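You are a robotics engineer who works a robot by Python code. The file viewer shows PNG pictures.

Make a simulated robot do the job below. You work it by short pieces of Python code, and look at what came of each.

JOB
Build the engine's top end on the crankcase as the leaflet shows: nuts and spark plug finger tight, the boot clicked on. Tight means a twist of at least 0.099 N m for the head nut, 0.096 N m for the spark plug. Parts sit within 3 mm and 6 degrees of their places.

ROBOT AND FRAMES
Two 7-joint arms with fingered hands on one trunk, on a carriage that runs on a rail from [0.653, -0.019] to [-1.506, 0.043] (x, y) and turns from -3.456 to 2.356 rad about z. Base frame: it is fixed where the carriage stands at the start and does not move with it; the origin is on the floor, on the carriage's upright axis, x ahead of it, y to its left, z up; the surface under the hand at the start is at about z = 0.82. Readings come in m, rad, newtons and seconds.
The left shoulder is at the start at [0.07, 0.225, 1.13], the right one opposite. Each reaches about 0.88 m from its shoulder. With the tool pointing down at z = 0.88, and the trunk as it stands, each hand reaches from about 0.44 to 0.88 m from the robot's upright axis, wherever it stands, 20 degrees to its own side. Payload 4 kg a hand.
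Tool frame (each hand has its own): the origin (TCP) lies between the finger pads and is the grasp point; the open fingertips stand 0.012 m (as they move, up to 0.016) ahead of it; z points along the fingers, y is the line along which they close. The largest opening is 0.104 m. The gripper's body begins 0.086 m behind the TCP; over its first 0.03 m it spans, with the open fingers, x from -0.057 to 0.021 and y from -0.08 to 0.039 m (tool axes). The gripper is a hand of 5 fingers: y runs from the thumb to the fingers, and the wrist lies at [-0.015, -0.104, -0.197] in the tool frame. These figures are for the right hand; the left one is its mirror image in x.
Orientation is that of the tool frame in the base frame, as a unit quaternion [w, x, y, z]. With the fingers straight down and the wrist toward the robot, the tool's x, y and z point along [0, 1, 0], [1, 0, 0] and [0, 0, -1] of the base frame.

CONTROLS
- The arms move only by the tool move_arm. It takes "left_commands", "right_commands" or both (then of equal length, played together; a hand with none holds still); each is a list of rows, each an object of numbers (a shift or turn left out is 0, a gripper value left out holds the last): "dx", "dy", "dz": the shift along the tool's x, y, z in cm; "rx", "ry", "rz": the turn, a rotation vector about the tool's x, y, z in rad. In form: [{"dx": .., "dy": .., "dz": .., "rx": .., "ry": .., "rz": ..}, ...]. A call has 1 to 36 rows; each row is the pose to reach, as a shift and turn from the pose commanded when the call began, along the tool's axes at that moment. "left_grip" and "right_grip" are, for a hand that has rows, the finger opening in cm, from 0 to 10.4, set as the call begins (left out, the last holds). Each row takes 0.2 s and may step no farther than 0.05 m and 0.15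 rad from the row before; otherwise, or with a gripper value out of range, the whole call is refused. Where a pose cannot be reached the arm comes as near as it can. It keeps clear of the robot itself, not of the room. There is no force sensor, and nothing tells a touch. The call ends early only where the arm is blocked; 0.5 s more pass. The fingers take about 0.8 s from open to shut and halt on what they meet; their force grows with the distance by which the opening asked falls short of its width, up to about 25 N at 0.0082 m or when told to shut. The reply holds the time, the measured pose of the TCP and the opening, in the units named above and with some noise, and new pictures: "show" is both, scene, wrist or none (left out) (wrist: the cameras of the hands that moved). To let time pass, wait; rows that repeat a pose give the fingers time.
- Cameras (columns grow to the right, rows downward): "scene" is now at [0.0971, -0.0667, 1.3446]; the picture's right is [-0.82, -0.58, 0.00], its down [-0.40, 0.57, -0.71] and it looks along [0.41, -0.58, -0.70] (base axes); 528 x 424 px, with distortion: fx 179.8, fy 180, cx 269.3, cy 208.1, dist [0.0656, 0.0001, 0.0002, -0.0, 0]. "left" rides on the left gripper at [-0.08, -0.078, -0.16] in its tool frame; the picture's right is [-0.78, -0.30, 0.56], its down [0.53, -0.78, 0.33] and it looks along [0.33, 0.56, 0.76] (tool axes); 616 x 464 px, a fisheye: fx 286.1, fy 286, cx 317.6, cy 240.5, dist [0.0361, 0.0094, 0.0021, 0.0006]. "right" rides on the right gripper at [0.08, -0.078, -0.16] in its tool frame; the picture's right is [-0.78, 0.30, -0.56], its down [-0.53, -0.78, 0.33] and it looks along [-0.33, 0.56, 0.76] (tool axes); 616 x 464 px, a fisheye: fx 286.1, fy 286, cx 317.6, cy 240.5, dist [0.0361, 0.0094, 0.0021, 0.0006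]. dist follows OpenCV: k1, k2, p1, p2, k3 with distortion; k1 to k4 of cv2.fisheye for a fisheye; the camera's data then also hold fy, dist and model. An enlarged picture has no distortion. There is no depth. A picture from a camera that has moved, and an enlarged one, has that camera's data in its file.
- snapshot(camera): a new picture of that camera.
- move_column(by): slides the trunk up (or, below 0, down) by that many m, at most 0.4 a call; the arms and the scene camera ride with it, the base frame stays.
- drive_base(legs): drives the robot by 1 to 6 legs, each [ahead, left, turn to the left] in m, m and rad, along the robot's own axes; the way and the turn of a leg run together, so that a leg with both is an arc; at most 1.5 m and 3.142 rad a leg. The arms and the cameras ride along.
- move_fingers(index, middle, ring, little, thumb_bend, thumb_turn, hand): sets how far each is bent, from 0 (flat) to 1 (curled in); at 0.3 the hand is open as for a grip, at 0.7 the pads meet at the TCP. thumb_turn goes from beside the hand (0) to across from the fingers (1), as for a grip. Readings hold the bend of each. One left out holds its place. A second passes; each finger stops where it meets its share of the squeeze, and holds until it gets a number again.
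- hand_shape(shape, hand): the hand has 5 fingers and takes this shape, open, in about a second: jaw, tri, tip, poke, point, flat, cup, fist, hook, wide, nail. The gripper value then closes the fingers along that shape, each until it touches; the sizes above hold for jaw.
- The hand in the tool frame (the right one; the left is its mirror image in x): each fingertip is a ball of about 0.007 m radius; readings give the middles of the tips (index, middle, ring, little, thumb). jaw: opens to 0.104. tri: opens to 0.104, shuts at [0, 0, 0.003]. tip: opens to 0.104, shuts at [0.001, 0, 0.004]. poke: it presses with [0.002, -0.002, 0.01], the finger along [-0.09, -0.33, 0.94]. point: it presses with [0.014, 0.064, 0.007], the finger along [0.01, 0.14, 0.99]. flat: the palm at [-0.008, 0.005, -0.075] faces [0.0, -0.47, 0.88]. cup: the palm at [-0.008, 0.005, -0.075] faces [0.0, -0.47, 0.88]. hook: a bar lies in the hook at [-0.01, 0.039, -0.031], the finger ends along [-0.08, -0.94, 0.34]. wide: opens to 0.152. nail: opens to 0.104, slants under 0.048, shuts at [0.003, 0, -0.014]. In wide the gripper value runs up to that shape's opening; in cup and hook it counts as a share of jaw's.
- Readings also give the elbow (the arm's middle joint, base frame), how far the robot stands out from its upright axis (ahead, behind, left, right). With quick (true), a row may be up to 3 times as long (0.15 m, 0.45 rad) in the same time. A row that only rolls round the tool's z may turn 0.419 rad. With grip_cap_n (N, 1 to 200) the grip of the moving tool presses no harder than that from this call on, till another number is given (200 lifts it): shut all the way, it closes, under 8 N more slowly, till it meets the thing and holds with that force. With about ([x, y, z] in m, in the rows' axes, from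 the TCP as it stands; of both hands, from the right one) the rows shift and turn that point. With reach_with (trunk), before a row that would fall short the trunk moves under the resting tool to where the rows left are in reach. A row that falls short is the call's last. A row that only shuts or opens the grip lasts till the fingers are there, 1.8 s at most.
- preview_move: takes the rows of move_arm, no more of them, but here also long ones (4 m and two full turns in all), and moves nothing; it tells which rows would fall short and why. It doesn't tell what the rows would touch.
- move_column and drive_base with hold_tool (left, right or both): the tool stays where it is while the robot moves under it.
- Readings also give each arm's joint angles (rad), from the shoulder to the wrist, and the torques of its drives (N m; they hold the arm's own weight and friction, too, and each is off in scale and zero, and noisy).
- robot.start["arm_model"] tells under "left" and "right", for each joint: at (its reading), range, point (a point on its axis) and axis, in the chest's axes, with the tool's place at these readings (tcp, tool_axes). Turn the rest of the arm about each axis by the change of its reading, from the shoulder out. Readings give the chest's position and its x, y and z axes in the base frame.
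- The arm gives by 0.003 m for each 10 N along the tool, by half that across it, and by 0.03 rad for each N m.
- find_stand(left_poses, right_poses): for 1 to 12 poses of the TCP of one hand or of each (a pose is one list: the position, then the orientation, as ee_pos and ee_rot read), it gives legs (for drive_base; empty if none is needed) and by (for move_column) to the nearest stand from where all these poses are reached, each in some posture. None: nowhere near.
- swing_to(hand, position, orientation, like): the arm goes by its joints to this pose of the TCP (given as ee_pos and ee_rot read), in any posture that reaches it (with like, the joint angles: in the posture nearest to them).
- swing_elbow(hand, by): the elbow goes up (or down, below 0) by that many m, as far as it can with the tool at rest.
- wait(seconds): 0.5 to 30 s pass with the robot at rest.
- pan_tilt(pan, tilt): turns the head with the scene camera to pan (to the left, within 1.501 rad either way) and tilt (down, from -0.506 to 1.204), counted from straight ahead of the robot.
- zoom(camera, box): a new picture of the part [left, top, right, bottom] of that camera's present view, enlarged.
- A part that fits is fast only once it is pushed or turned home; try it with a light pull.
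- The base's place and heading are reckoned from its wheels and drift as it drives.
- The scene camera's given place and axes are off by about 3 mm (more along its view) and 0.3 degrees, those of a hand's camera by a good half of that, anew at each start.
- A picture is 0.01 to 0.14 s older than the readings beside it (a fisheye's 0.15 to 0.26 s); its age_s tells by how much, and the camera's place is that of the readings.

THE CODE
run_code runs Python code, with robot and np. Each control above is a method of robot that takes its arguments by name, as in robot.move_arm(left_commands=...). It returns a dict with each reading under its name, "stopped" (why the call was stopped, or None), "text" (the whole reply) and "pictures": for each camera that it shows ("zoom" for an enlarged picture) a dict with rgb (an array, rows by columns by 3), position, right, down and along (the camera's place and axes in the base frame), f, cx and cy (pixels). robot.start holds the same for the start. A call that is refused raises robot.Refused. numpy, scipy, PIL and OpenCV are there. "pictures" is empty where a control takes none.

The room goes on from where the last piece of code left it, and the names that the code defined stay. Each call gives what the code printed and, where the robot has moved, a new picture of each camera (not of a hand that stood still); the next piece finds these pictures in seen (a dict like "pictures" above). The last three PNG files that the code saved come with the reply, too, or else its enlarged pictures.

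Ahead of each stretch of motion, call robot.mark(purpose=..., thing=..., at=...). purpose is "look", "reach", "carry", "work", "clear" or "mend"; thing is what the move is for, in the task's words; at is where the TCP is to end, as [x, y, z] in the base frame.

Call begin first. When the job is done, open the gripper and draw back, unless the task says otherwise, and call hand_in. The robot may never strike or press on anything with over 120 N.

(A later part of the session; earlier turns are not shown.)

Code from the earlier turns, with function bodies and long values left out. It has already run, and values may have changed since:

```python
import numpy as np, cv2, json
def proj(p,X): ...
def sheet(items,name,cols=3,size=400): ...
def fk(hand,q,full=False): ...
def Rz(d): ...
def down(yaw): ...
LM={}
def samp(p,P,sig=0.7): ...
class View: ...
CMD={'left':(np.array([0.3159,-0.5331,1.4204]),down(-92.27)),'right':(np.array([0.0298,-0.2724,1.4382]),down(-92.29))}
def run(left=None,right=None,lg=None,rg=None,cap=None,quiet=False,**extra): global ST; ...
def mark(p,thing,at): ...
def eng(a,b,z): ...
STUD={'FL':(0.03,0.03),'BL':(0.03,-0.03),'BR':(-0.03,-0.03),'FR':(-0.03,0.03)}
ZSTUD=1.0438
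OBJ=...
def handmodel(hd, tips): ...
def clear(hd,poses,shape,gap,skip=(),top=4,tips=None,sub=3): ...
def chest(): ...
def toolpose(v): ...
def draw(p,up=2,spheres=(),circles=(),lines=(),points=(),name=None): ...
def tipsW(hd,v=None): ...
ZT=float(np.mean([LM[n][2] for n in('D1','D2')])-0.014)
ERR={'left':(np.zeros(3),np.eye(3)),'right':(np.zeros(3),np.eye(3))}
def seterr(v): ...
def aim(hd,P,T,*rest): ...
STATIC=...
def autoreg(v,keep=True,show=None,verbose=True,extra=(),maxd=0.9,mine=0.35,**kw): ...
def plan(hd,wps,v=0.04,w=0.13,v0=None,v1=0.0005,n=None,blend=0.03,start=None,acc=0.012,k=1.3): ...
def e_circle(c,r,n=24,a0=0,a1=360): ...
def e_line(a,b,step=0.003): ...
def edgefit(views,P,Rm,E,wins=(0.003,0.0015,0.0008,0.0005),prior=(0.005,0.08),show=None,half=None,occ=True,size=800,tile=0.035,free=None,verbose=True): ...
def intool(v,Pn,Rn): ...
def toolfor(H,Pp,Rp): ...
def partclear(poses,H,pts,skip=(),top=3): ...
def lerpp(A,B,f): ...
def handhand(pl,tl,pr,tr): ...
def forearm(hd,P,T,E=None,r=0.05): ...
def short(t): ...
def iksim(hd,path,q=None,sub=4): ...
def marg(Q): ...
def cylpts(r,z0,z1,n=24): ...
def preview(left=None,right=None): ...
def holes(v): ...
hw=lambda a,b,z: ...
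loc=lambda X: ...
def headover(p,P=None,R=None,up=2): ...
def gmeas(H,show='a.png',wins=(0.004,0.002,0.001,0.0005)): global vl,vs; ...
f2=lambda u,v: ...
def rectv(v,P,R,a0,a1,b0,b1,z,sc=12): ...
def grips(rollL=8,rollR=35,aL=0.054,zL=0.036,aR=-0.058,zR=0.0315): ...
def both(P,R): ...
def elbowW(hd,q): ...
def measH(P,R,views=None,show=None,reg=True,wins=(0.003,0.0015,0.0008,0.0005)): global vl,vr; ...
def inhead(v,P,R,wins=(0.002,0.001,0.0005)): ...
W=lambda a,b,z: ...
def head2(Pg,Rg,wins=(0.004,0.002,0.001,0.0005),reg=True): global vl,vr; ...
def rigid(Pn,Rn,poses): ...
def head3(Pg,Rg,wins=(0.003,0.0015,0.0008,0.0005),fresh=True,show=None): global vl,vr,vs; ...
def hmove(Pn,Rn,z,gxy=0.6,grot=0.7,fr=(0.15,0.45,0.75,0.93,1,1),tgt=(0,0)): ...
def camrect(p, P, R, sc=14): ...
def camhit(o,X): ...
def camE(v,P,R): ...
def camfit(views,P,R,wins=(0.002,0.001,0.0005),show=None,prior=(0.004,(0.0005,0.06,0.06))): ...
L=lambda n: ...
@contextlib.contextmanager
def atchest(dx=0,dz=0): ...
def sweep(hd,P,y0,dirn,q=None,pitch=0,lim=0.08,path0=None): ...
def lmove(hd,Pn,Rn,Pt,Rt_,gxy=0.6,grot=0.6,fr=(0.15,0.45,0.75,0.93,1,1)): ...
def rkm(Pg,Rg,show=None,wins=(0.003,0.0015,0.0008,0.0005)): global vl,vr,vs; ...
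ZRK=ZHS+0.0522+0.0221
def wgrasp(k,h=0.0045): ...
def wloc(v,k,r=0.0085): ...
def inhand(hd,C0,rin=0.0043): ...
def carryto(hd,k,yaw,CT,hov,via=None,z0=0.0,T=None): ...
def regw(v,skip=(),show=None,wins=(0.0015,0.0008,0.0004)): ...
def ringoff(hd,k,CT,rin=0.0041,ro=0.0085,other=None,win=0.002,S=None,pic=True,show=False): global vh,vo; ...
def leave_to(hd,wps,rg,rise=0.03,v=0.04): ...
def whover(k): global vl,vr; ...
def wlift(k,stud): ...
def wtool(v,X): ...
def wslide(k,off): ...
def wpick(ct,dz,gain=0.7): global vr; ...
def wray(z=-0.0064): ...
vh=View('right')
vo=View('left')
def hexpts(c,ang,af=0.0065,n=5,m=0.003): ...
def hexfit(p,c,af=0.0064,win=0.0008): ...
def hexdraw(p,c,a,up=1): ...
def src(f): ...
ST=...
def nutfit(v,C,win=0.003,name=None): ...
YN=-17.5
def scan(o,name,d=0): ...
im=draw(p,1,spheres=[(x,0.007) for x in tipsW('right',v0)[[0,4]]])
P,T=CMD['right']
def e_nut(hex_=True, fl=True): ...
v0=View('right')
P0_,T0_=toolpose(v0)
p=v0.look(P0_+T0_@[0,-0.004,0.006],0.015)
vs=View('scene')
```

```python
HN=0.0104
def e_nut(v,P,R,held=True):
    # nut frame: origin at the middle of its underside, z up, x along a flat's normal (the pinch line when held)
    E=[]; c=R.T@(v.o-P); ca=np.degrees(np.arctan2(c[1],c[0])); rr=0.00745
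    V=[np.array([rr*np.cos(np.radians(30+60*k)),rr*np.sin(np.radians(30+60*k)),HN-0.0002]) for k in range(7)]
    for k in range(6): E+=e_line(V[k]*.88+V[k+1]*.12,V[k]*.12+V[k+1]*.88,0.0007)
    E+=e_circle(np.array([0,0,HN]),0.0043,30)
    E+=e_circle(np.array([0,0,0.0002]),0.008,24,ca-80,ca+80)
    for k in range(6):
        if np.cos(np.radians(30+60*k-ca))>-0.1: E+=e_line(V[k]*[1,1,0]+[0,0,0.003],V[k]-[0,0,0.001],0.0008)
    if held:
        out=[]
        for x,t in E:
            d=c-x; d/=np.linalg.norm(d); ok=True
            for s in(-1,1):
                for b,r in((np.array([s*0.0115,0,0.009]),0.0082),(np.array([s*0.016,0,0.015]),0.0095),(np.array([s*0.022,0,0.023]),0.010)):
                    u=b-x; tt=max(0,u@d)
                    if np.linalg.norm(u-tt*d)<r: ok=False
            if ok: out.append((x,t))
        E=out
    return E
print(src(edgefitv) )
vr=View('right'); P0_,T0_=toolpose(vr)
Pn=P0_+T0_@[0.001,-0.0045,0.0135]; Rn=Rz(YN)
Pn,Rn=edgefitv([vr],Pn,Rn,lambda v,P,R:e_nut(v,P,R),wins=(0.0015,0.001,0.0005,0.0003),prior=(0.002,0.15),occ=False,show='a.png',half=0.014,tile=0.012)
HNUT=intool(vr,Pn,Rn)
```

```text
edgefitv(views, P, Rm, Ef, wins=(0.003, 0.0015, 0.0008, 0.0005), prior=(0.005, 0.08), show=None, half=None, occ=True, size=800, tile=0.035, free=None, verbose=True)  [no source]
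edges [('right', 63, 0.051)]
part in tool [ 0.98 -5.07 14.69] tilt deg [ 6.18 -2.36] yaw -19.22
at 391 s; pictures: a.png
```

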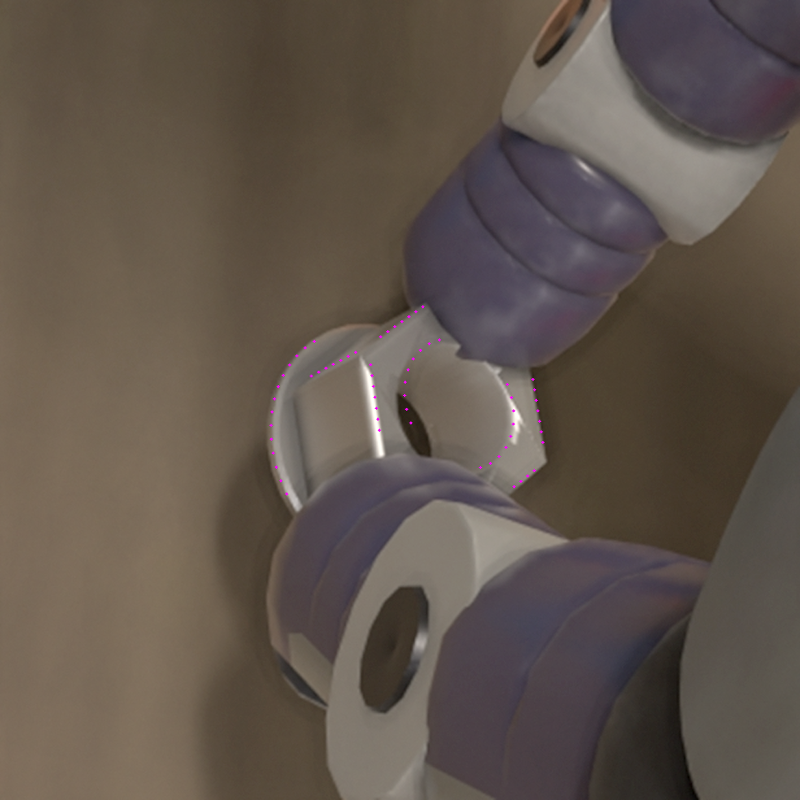

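```python
TP=np.array(ST['right_fingertips']); TL=np.array(ST['left_fingertips'])
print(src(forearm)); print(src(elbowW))
for k in ('BR','FR','BL','FL'):
    S=eng(*STUD[k],ZSTUD+0.01)
    C,Rc=chest(); Pq,Tq=fk('right',np.array(ST['right_joint angles'])); st=(C+Rc@Pq,Rc@Tq)
    q=iksim('right',plan('right',[(np.array([0.39,-0.55,1.06]),down(-10)),(S,down(0))],start=st))[0][-1]
    hi,qh=sweep('right',S,0,1,q); lo,ql=sweep('right',S,0,-1,q)
    print(k,hi,qh,lo,ql)
    for y in (hi,60,0,-60,lo):
        print('   ',y,clear('right',[(S,down(y))],'tip',0.013,tips=TP,skip=('stud'+k,),top=3),handhand(CMD['left'],TL*[-1,1,1],(S,down(y)),TP))
print(OBJ['wall'],OBJ['backwall'])
```

```text
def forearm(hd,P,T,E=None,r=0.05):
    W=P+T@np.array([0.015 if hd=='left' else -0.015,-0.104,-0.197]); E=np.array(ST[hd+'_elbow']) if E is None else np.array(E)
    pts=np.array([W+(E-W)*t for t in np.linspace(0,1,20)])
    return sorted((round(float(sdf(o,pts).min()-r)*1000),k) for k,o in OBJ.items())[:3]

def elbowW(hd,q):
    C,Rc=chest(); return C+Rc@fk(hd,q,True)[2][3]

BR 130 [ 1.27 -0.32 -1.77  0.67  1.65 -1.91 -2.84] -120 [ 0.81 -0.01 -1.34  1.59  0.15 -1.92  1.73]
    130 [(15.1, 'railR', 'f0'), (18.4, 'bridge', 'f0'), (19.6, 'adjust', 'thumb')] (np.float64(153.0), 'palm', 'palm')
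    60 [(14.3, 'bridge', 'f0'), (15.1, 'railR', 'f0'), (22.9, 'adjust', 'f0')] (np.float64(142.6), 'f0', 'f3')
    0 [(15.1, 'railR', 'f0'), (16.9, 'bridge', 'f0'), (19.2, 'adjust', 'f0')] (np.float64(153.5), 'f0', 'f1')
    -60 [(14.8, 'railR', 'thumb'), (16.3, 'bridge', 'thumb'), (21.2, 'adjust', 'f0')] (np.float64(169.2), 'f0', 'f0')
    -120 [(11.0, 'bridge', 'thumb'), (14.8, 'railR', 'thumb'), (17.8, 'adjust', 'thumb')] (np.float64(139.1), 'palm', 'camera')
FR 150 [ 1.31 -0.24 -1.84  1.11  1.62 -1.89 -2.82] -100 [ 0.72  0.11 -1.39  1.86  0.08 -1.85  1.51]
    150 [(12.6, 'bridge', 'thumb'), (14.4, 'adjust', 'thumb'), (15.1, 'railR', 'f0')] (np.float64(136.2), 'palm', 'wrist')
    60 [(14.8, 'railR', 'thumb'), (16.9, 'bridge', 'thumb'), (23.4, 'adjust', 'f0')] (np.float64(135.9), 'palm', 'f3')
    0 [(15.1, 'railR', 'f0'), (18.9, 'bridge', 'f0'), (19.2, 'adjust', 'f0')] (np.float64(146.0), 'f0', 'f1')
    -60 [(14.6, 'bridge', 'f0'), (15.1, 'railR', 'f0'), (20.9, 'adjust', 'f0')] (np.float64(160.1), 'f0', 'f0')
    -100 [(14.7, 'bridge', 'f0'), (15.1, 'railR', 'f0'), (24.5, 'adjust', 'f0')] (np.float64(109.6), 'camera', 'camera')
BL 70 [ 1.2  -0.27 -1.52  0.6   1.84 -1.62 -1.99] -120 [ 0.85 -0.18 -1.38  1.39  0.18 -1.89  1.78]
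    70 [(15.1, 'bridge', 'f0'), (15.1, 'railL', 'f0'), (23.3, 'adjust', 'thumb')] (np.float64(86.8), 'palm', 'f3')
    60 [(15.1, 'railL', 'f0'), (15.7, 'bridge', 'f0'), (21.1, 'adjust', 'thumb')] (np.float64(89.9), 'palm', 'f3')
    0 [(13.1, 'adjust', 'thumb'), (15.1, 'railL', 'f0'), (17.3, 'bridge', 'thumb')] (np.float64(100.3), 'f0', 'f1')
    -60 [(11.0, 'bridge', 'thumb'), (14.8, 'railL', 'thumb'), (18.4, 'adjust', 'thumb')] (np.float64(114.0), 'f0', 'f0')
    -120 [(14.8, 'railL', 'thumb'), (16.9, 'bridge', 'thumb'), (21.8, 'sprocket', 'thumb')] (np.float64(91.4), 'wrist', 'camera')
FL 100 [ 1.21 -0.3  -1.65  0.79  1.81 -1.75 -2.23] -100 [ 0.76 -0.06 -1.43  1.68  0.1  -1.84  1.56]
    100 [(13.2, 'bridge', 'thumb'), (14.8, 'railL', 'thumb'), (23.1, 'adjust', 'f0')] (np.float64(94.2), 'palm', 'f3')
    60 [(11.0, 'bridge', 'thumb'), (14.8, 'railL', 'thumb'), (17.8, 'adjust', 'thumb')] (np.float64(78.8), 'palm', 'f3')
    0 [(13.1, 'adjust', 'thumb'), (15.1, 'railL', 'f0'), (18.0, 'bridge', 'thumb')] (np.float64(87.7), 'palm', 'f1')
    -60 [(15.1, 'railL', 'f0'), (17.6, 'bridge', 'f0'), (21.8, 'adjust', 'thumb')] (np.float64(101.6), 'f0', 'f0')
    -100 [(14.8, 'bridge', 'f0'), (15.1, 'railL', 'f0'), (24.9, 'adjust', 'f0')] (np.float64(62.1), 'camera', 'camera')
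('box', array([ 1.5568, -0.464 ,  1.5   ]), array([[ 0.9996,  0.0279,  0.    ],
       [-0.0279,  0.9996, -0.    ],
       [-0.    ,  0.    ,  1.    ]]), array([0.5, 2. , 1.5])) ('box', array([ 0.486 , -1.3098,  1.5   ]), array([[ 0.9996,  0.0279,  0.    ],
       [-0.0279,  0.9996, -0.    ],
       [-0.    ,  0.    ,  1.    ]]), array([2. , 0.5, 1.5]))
at 391 s; pictures: none, as the robot has not moved
```

```python
k='BR'; Y0=80
ERR['right']=(np.array([0.0015,0.0005,-0.002]),np.eye(3))
Pt,Tt=toolfor(HNUT,eng(*STUD[k],ZSTUD+0.007),Rz(Y0)); tg=aim('right',Pt,Tt)
P,T0=CMD['right']
wp=[(np.array([0.392,-0.562,0.96]),down(-10),0.04),(np.array([0.40,-0.555,1.085]),down(25),0.05),(tg[0]+[-0.006,-0.007,0.016],lerpp((P,T0),tg,.95)[1],.012),tg]
pr=plan('right',wp,v=0.04,v0=0.008,acc=0.01); pr+=[pr[-1]]
print(len(pr),short(preview(right=pr)),clear('right',pr,'tip',0.013,tips=TP,skip=('table',)),partclear(pr,HNUT,cylpts(0.008,0,0.0104),skip=('table',)))
Q,wv=iksim('right',pr); print(marg(Q),wv,Q[-1])
```

```text
21 every row is in reach [(14.7, 'studBR', 'thumb'), (27.3, 'railR', 'thumb'), (27.7, 'bridge', 'f0'), (34.7, 'head', 'palm')] [(9.3, 'studBR'), (22.7, 'bridge'), (23.6, 'railR')]
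[1.74 0.23 1.06 0.61 0.94 0.19 0.81] 0.0 [ 1.2136 -0.1711 -1.5089  0.6462  1.8802 -1.8159 -2.1872]
at 391 s; pictures: scene
```

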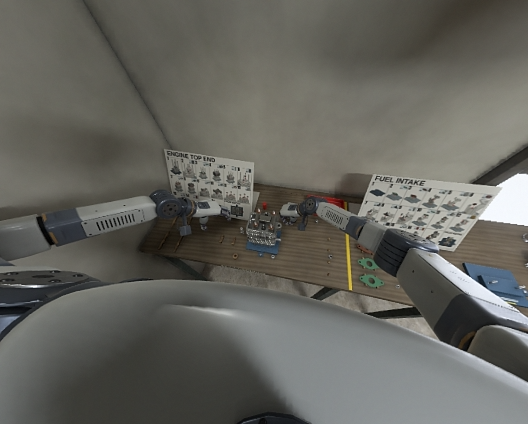

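```python
Y0=65
Pt,Tt=toolfor(HNUT,eng(*STUD[k],ZSTUD+0.007),Rz(Y0)); tg=aim('right',Pt,Tt)
wp=[(np.array([0.392,-0.562,0.96]),down(-10),0.04),(np.array([0.40,-0.555,1.085]),down(20),0.05),(tg[0]+[-0.006,-0.007,0.016],lerpp((P,T0),tg,.95)[1],.012),tg]
pr=plan('right',wp,v=0.04,v0=0.008,acc=0.01); pr+=[pr[-1]]
mark('carry','head nut',Pt)
run(right=pr); print(ST['right_fingertips'])
def nutoff(hd,k,H,show='a.png',other=None,w0=0.002,prior=(0.003,0.1)):
    global vh,vo
    vh=View(hd); vo=View(other or ('left' if hd=='right' else 'right')); regw(vh,skip=COVER+[k]); regw(vo,skip=COVER)
    P,T=seterr(vh); Pn=P+T@H[0]; Rn=T@H[1]
    Pn,Rn=edgefitv([vh,vo],Pn,Rn,lambda v,P,R:e_nut(v,P,R),wins=(w0,0.001,0.0005,0.0003),prior=prior,occ=False,show=show,half=0.018,tile=0.014)
    Hn=intool(vh,Pn,Rn); print('OFFSET',np.round((Pn-eng(*STUD[k],ZSTUD))*1000,2)); return Pn,Rn,Hn
COVER=[]
Pn,Rn,Hn=nutoff('right',k,HNUT)
```

```text
t 395.2
right at [ 0.4561 -0.4885  1.0666] err mm [ 1.2  1.9 -1.8] rot mrad [-0.5  4.9 -4.9] gap 0.0136 q [1.183, -0.051, -1.47, 0.815, 1.927, -1.653, -1.929] elbow [0.194, -0.3892, 1.3129] chest z 1.4384
  > right joints allow a turn about the tool's z of: [4.538, -1.222]
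[[0.0016, 0.0062, 0.0038], [-0.009, -0.0014, -0.0584], [-0.0252, -0.0038, -0.0661], [-0.037, -0.006, -0.0699], [0.0011, -0.017, 0.0013]]
   right regw ['N1', 'N3'] shift at studs [-0.31  0.63  0.25]
   left regw ['scF', 'hold', 'N1', 'N4'] shift at studs [-0.09 -0.08  0.38]
right true [ 0.456  -0.4882  1.0667] err mm [ 1.1   2.18 -1.7 ] rot [ 2.1  4.2 -3.6]
edges [('right', 57, 0.095), ('left', 40, 0.134)]
part in tool [ 1.46 -6.22 13.52] tilt deg [-1.84 -0.33] yaw 62.32
OFFSET [-1.42  0.74  8.34]
at 395 s; pictures: scene, right, a.png
```

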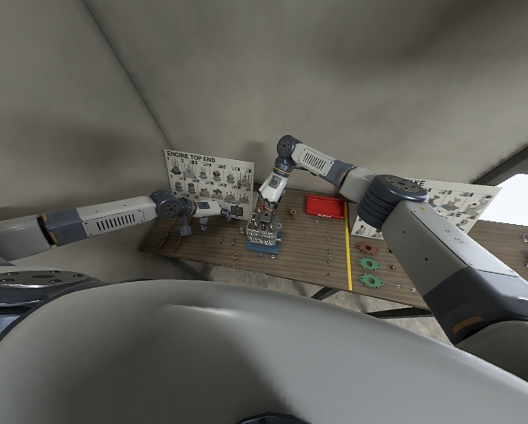

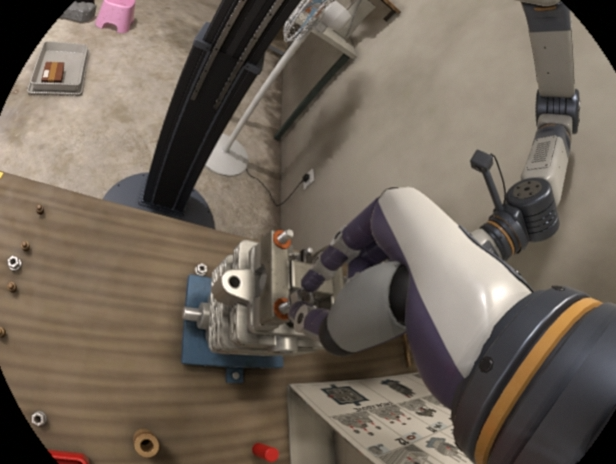

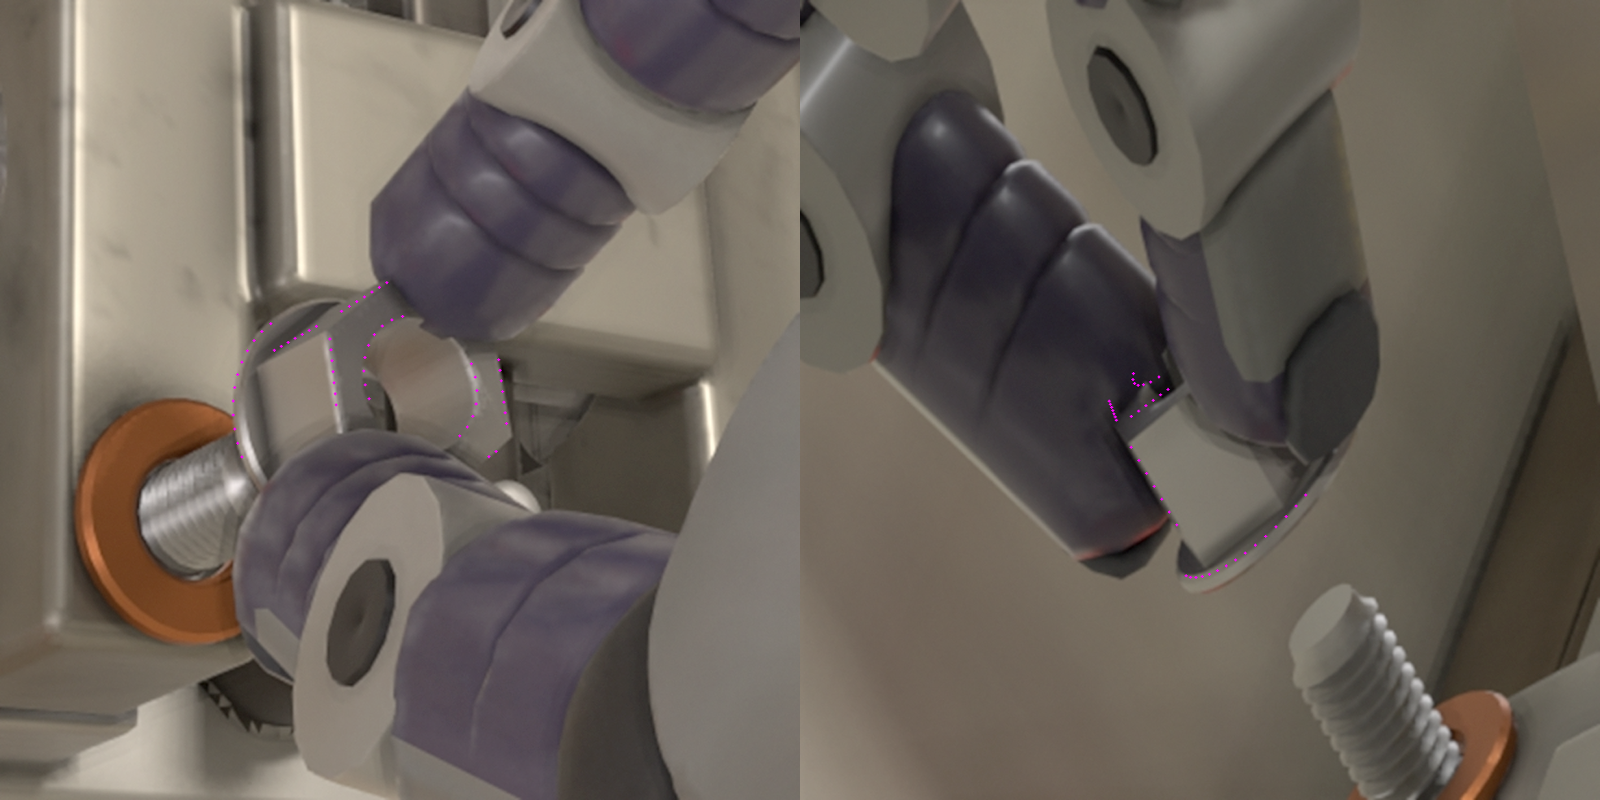

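```python
def e_nut(v,P,R,held=True):
    E=[]; c=R.T@(v.o-P); ca=np.degrees(np.arctan2(c[1],c[0])); rr=0.00745
    V=[np.array([rr*np.cos(np.radians(30+60*k)),rr*np.sin(np.radians(30+60*k)),HN-0.0002]) for k in range(7)]
    for k in range(6): E+=e_line(V[k]*.88+V[k+1]*.12,V[k]*.12+V[k+1]*.88,0.0007)
    E+=e_circle(np.array([0,0,HN]),0.0043,30)
    E+=e_circle(np.array([0,0,0.0002]),0.008,40,ca-85,ca+85)
    E+=e_circle(np.array([0,0,FLT]),0.0079,20,ca-85,ca+85)
    for k in range(6):
        if np.cos(np.radians(30+60*k-ca))>-0.1: E+=e_line(V[k]*[1,1,0]+[0,0,0.0025],V[k]-[0,0,0.001],0.0008)
    if held:
        out=[]
        for x,t in E:
            d=c-x; d/=np.linalg.norm(d); ok=True
            for s in(-1,1):
                for b,r in((np.array([s*0.0115,0,0.010]),0.0078),(np.array([s*0.016,0,0.016]),0.009),(np.array([s*0.022,0,0.024]),0.010)):
                    u=b-x; tt=max(0,u@d)
                    if np.linalg.norm(u-tt*d)<r: ok=False
            if ok: out.append((x,t))
        E=out
    return E
FLT=0.0011
for dz in (-0.001,):
    P2,R2=edgefitv([vh,vo],Pn+[0.0005,0.0005,dz],Rz(63),lambda v,P,R:e_nut(v,P,R),wins=(0.0007,0.0005,0.0003,0.0002),prior=(0.003,0.1),occ=False,show='a.png',half=0.012,tile=0.014)
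    intool(vh,P2,R2); print('OFFSET',np.round((P2-eng(*STUD[k],ZSTUD))*1000,2))
```

```text
edges [('right', 80, 0.074), ('left', 74, 0.102)]
part in tool [ 1.23 -5.63 14.3 ] tilt deg [-1.65 -2.69] yaw 64.08
OFFSET [-0.94  1.27  7.63]
at 395 s; pictures: a.png
```

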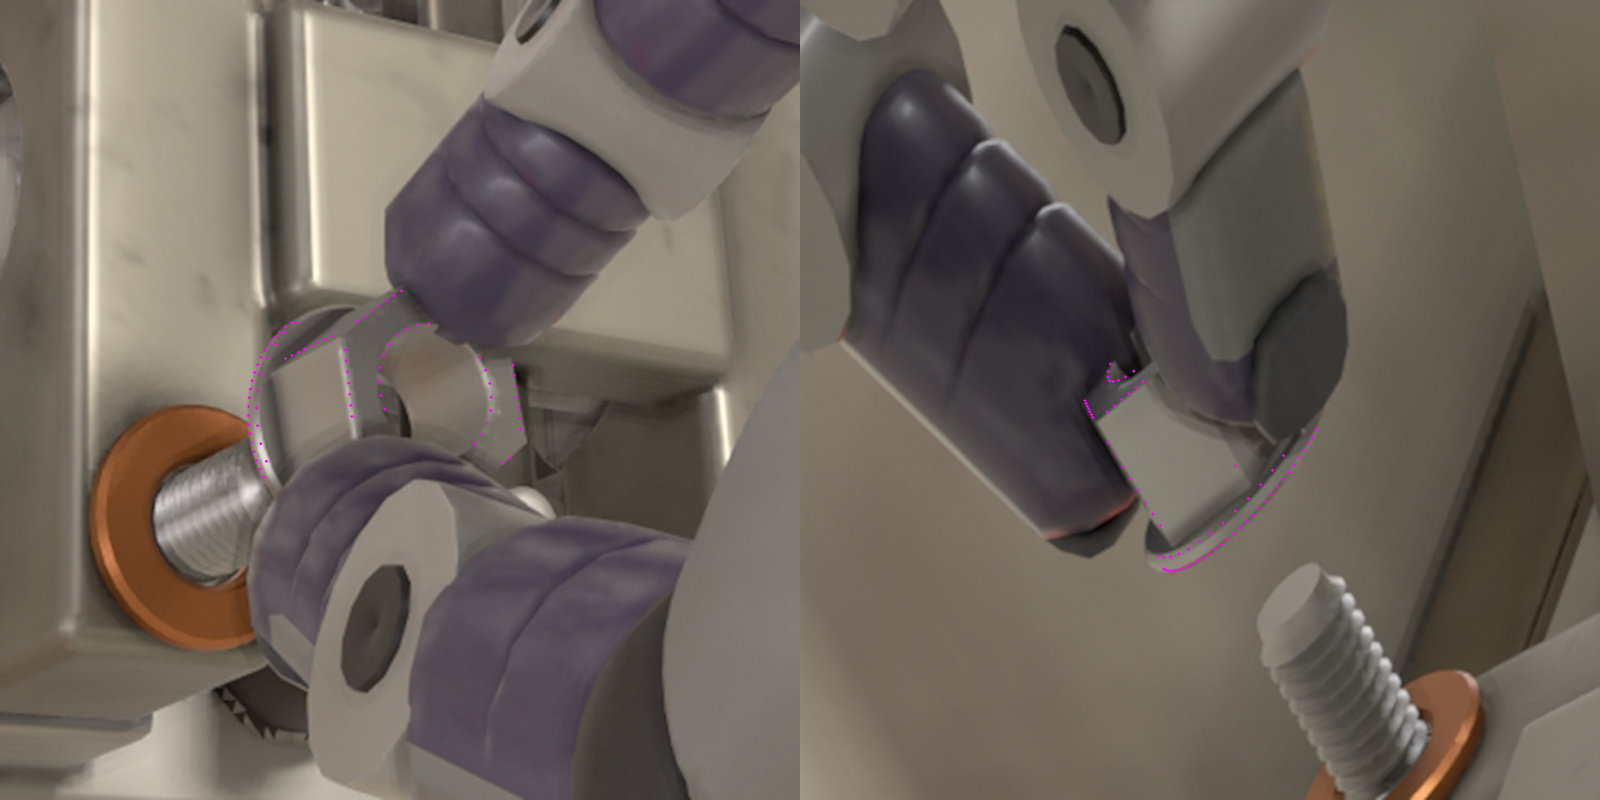

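```python
Pn,Rn=P2,R2; HNUT=intool(vh,Pn,Rn)
S=eng(*STUD[k],ZSTUD); ya=np.degrees(np.arctan2(Rn[1,0],Rn[0,0]))
mark('carry','head nut',CMD['right'][0]-[0,0,0.006])
pr=lmove('right',Pn,Rn,S+[0,0,0.0016],Rz(ya),gxy=0.8,grot=0.6,fr=(0.2,0.55,0.85,1,1))
run(right=pr)
def nutoff(hd,k,H,show='a.png',other=None,w0=0.001,prior=(0.002,0.06),held=True):
    global vh,vo
    vh=View(hd); vo=View(other or ('left' if hd=='right' else 'right')); regw(vh,skip=COVER+[k]); regw(vo,skip=COVER+[k])
    P,T=seterr(vh); Pn=P+T@H[0]; Rn=T@H[1]
    Pn,Rn=edgefitv([vh,vo],Pn,Rn,lambda v,P,R:e_nut(v,P,R,held),wins=(w0,0.0005,0.0003,0.0002),prior=prior,occ=False,show=show,half=0.014,tile=0.014)
    Hn=intool(vh,Pn,Rn); print('OFFSET',np.round((Pn-eng(*STUD[k],ZSTUD))*1000,2)); return Pn,Rn,Hn
Pn,Rn,Hn=nutoff('right',k,HNUT)
```

```text
part in tool [ 1.23 -5.63 14.3 ] tilt deg [-1.65 -2.69] yaw 64.08
t 396.2
right at [ 0.4574 -0.4898  1.0583] err mm [ 1.4  1.1 -4. ] rot mrad [-2.4  1.5  3.5] gap 0.0137 q [1.182, -0.052, -1.484, 0.833, 1.899, -1.63, -1.922] elbow [0.1936, -0.3895, 1.3127] chest z 1.4384
  > right joints allow a turn about the tool's z of: [4.538, -1.222]
   right regw ['N1', 'N3', 'N4'] shift at studs [-0.01  0.13 -0.03]
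   left regw ['scF', 'hold', 'N1', 'N4'] shift at studs [-0.07 -0.11  0.38]
right true [ 0.4578 -0.4889  1.0614] err mm [ 1.87  1.96 -0.97] rot [-1.7  3.1  4.1]
edges [('right', 84, 0.065), ('left', 75, 0.068)]
part in tool [ 1.18 -5.54 14.31] tilt deg [-3.35 -5.56] yaw 67.56
OFFSET [0.73 0.06 2.41]
at 396 s; pictures: scene, right, a.png
```

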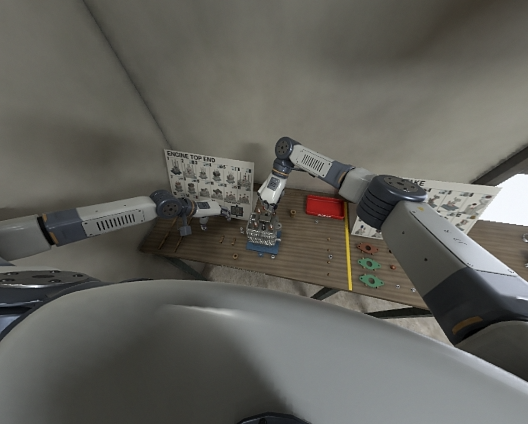

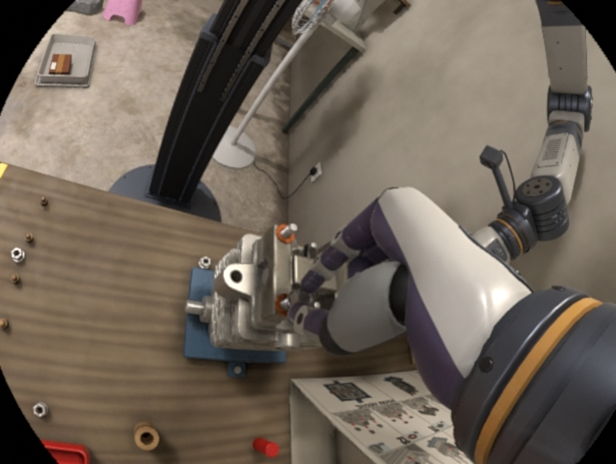

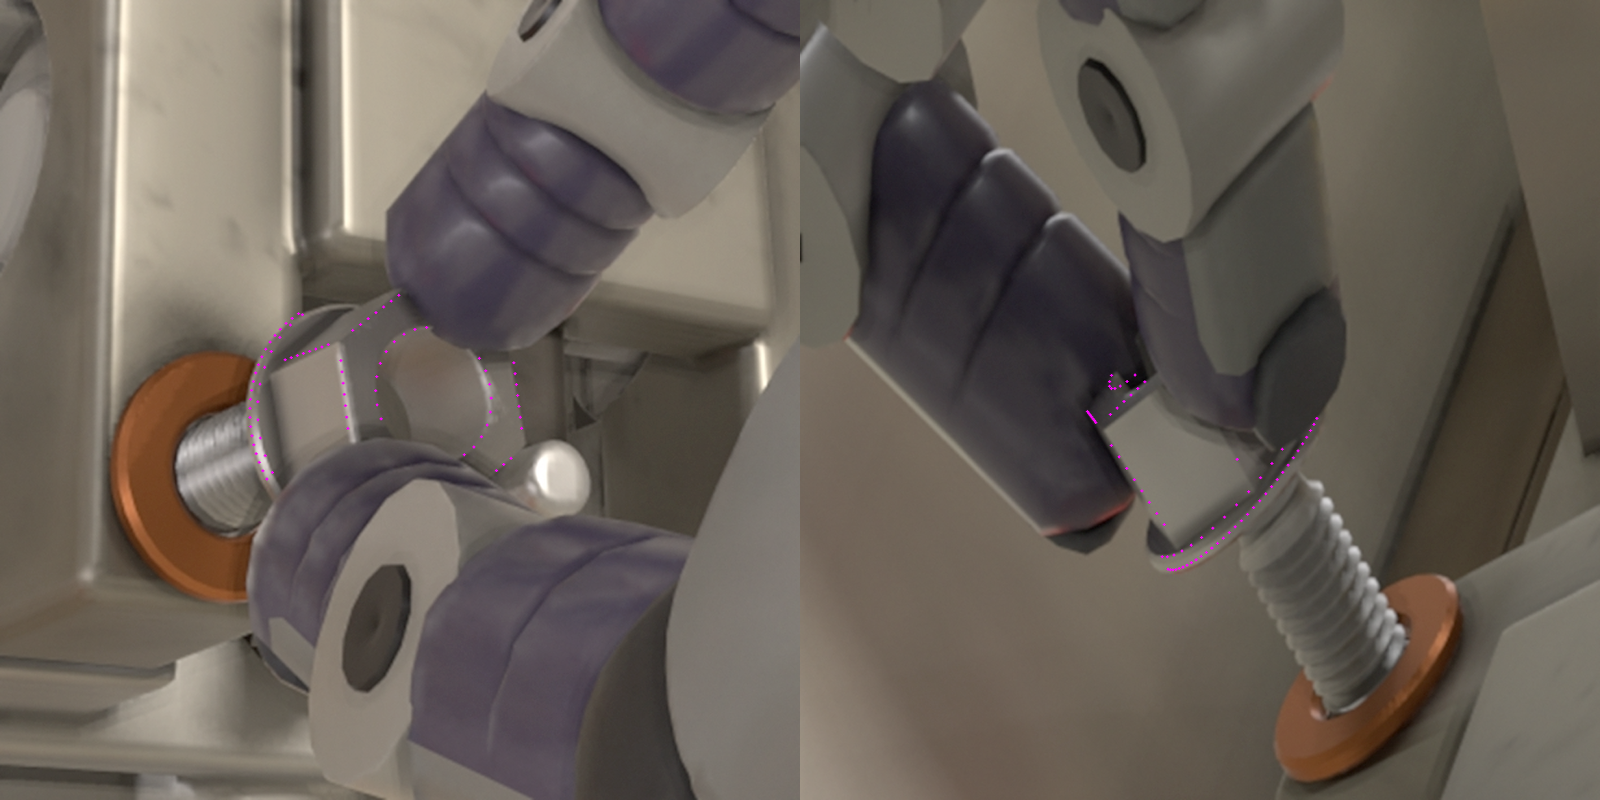

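```python
def nutdraw(v,P,R,half=0.011,held=False,up=2):
    p=v.look(P+R@[0,0,0.005],half); im=draw(p,up); X=np.array([e[0] for e in e_nut(v,P,R,held)])
    for u,w in (proj(p,P+X@R.T)+.5)*up-.5: cv2.circle(im,(int(round(u*4)),int(round(w*4))),6,(255,0,255),-1,cv2.LINE_AA,2)
    return im
P1,R1=edgefitv([vh,vo],np.r_[LM['N1'][:2],ZT],Rz(7),lambda v,P,R:e_nut(v,P,R,False),wins=(0.0007,0.0005,0.0003,0.0002),prior=(0.002,[1e-4,1e-4,0.1]),occ=False,half=0.014,tile=0.014)
print(P1,np.degrees(R1[:2,2]))
P3,R3=edgefitv([vh],np.r_[LM['N3'][:2],ZT],Rz(7),lambda v,P,R:e_nut(v,P,R,False),wins=(0.0007,0.0005,0.0003,0.0002),prior=([0.002,0.002,1e-5],[1e-4,1e-4,0.1]),occ=False,half=0.014,tile=0.014)
sheet([nutdraw(vh,P1,R1),nutdraw(vo,P1,R1),nutdraw(vh,P3,R3),draw(vo.look(Pn+[0,0,0.002],0.01),2)],'a.png',2,800)
```

```text
edges [('right', 162, 0.051), ('left', 161, 0.05)]
[ 0.4402 -0.3876  0.8191] [0.0001 0.0001]
edges [('right', 154, 0.024)]
at 396 s; pictures: a.png
```

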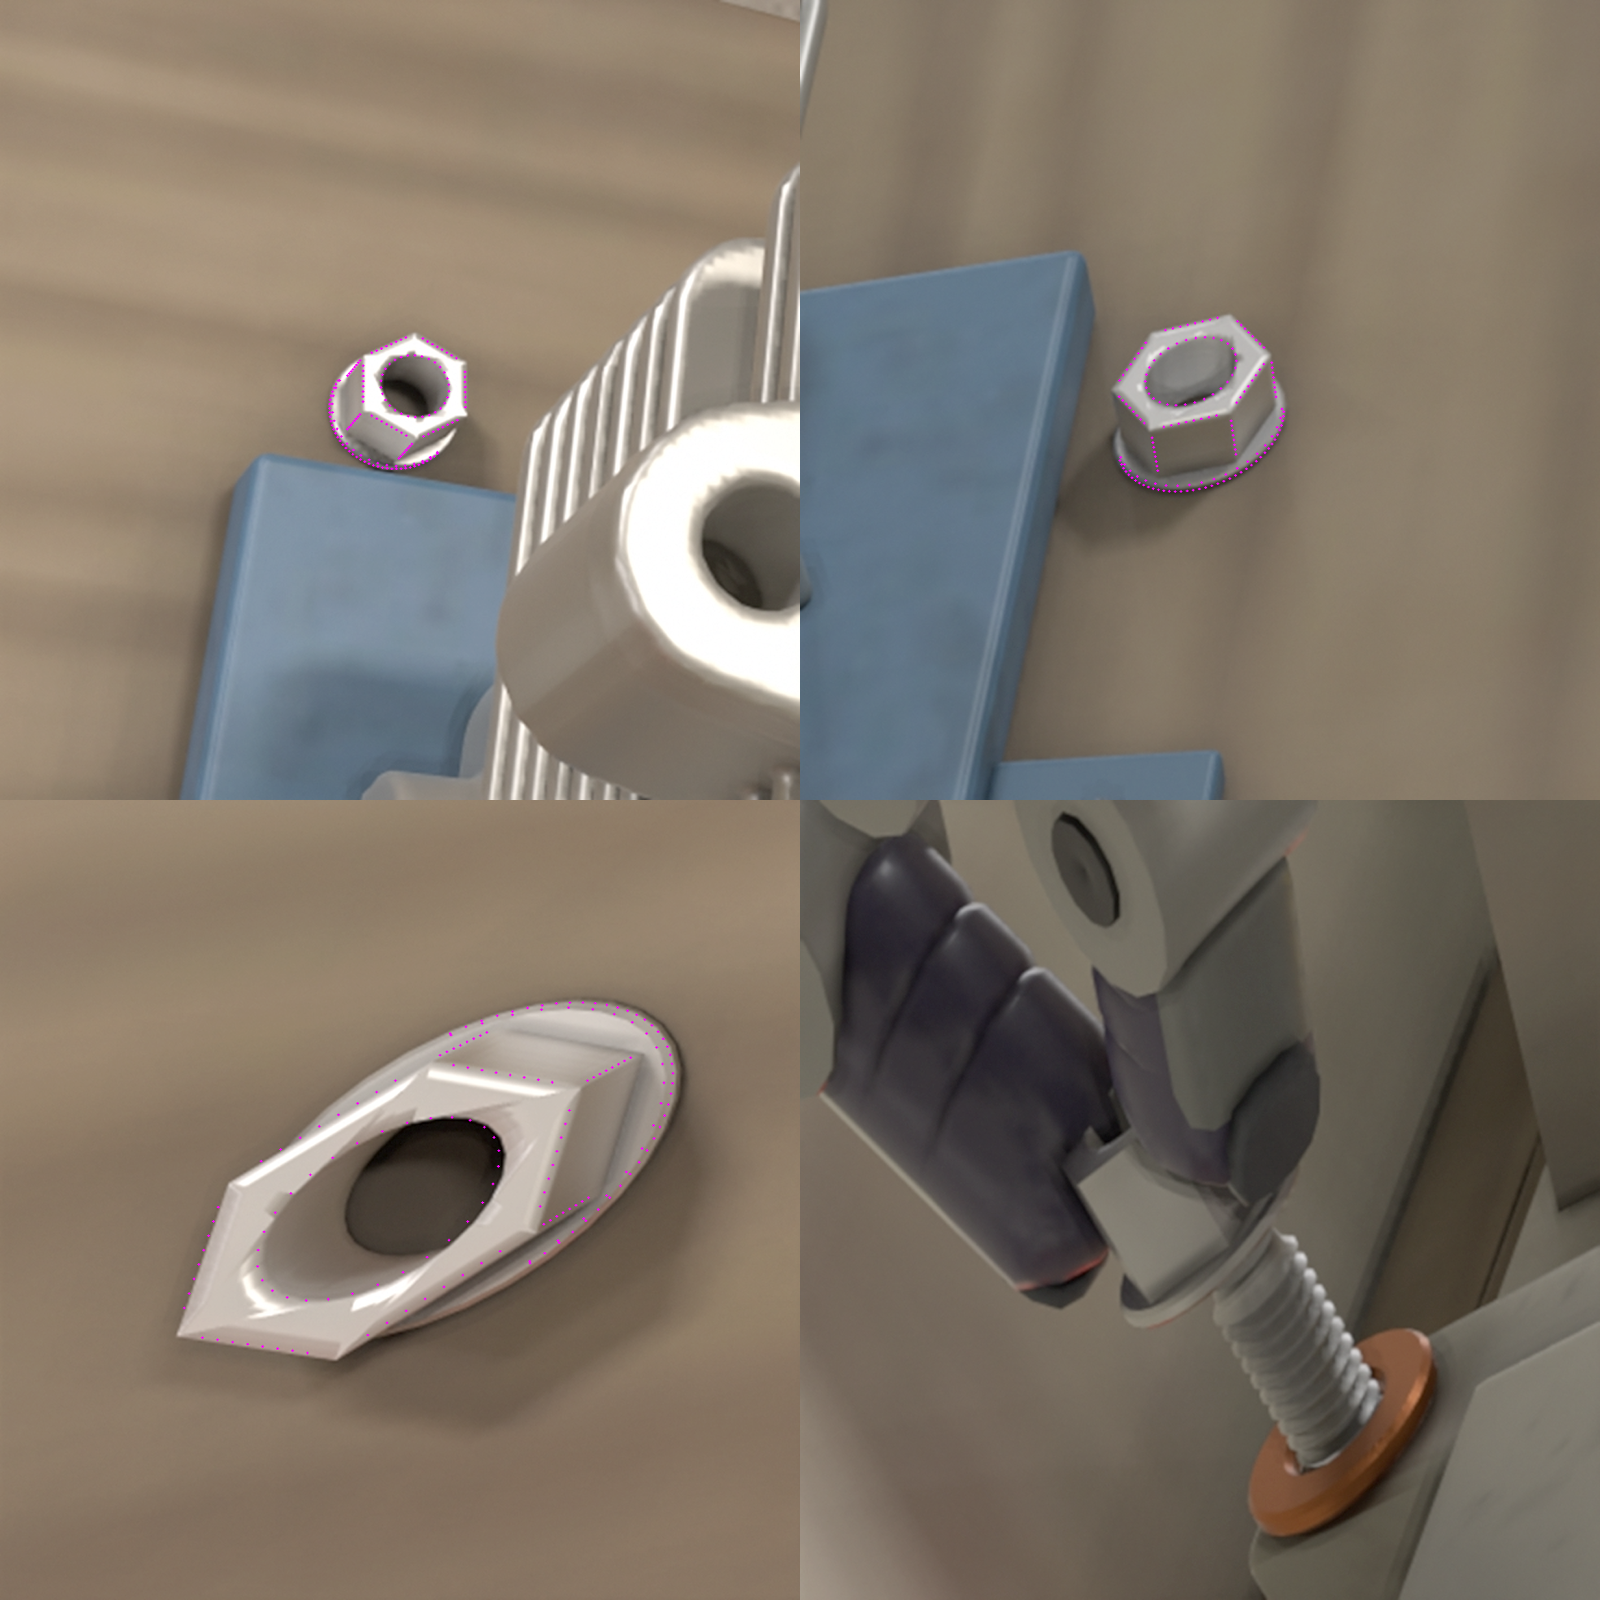

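```python
HNUT=Hn; ya=np.degrees(np.arctan2(Rn[1,0],Rn[0,0])); tq0=np.array(ST['right_joint torques'])
mark('carry','head nut',CMD['right'][0]-[0,0,0.0055])
pr=lmove('right',Pn,Rn,S+[0,0,-0.0032],Rz(ya),gxy=0.5,grot=0.35,fr=(0.2,0.5,0.8,1))
run(right=pr); print(ST['right_fingertips'],np.round(np.array(ST['right_joint torques'])-tq0,2))
Pn,Rn,Hn=nutoff('right',k,HNUT,w0=0.0015)
```

```text
t 397.5
right at [ 0.4587 -0.4882  1.0554] err mm [ 2.8  2.2 -1.2] rot mrad [-2.  -3.8  5.6] gap 0.0136 q [1.18, -0.042, -1.494, 0.876, 1.873, -1.602, -1.895] elbow [0.1921, -0.3863, 1.3127] chest z 1.4385
  > right joints allow a turn about the tool's z of: [4.538, -1.222]
[[0.0032, 0.0003, -0.0001], [-0.009, -0.0014, -0.0584], [-0.0252, -0.0038, -0.0661], [-0.037, -0.006, -0.0699], [0.0004, -0.012, 0.0012]] [-2.19  1.58 -0.78  0.   -0.16  0.13  0.02]
   right regw ['N1', 'N3', 'N4'] shift at studs [-0.4   0.23  0.66]
   left regw ['scF', 'hold', 'N1', 'N4'] shift at studs [-0.02 -0.09  0.39]
right true [ 0.4579 -0.4872  1.0543] err mm [ 1.99  3.17 -2.38] rot [-0.2 -0.8  3.3]
edges [('right', 89, 0.051), ('left', 78, 0.057)]
part in tool [ 2.04 -7.86 15.73] tilt deg [2.59 1.96] yaw 70.09
OFFSET [-1.11 -0.43 -6.05]
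at 398 s; pictures: scene, right, a.png
```

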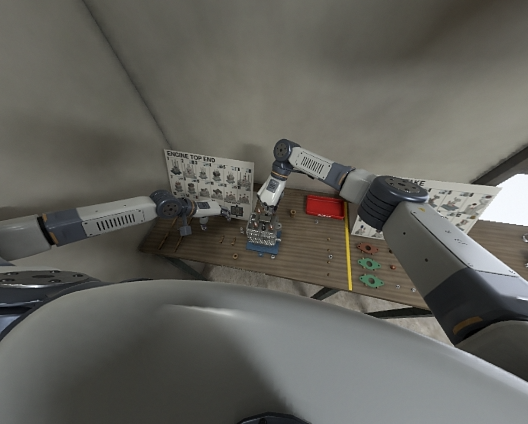

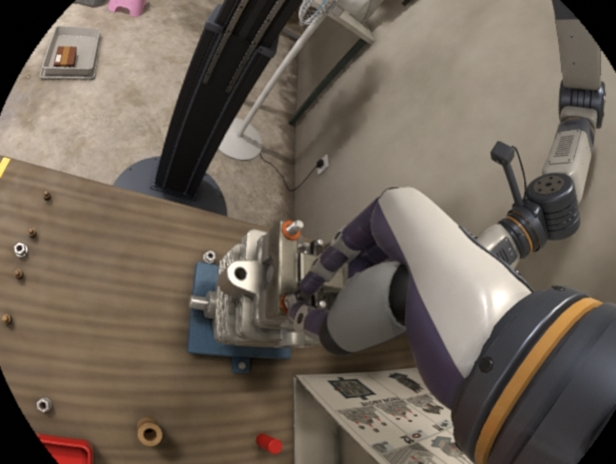

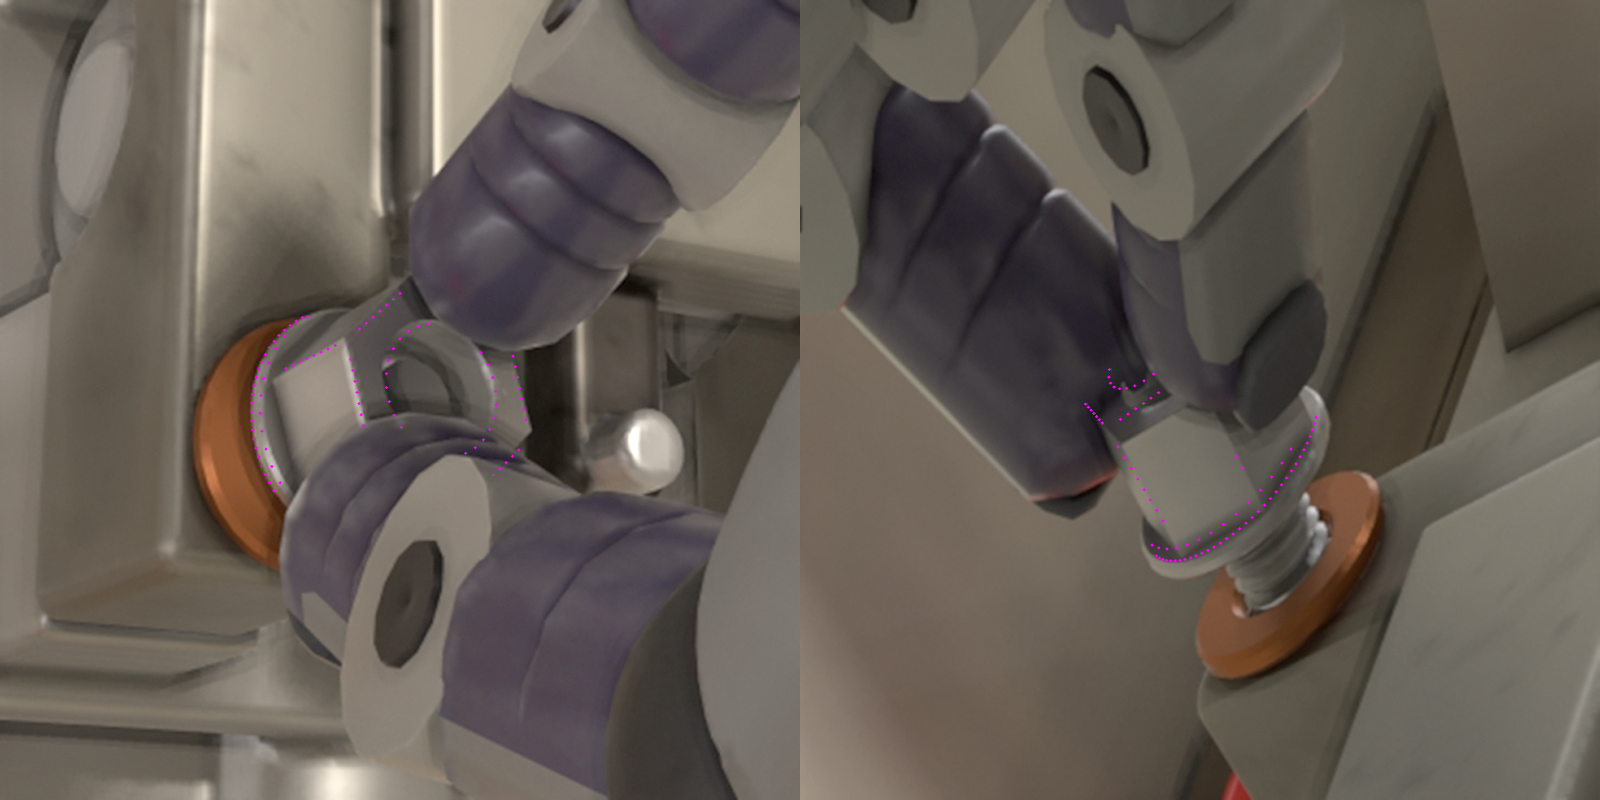

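```python
def nuton(k,views,z0,a0=None,zr=0.0015,show='a.png',held=True):
    # nut on stud k: grid search over height and angle, on the stud's axis
    S=eng(*STUD[k],0); pics=[v.look(S+[0,0,z0+0.005],0.016) for v in views]; best=[]
    B=[tipsW('right'),tipsW('left')]
    for a in (np.arange(0,60,2.) if a0 is None else a0+np.arange(-12,13,2.)):
        R=Rz(a); sc=0
        zs=z0+np.arange(-zr,zr+1e-9,0.0001)
        for v,p in zip(views,pics):
            E=e_nut(v,S+[0,0,z0],R,False); X=S+np.array([e[0] for e in E])@R.T; Tn=np.array([e[1] for e in E])@R.T
            d=X+[0,0,z0]-v.o; d/=np.linalg.norm(d,axis=1)[:,None]; nn=np.cross(d,Tn); nn/=np.linalg.norm(nn,axis=1)[:,None]
            Xz=X[None]+zs[:,None,None]*np.array([0,0,1.]); A=samp(p,Xz+nn*0.00015,0.8); Bb=samp(p,Xz-nn*0.00015,0.8)
            pur=lambda I:(I[...,2]>I[...,1]*1.02+1)
            g=np.sqrt(np.linalg.norm(A-Bb,axis=-1)/(A.mean(-1)+Bb.mean(-1)+60)); g=np.where(pur(A)&pur(Bb),0.12,g); sc=sc+g.mean(1)
        best.append((sc.max(),a,zs[sc.argmax()]))
    s,a,z=max(best); P=S+[0,0,z]
    P,R=edgefitv(views,P,Rz(a),lambda v,P,R:e_nut(v,P,R,False),wins=(0.0004,0.0003,0.0002),prior=(0.0003,[0.02,0.02,0.05]),occ=False,half=0.014,tile=0.014,verbose=False)
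    a2=np.degrees(np.arctan2(R[1,0],R[0,0])); print('nut',k,'grid',round(s,3),a,round((z-ZSTUD)*1000,2),'fit',np.round((P-S-[0,0,ZSTUD])*1000,2),'angle',round(a2%60,1),'tilt',np.round(np.degrees(R[:2,2]),1))
    if show: sheet([nutdraw(v,P,R,0.013) for v in views],show,len(views),700)
    return P,a2
Pk,ak=nuton(k,[vh,vo],ZSTUD-0.007)
W_=eng(*STUD[k],ZRK+0.0015); print(ZSTUD-ZRK)
```

```text
nut BR grid 0.51 2.0 -7.7 fit [-0.36 -0.04 -7.35] angle 3.8 tilt [2.1 2.4]
0.0146222765912154
at 398 s; pictures: a.png
```

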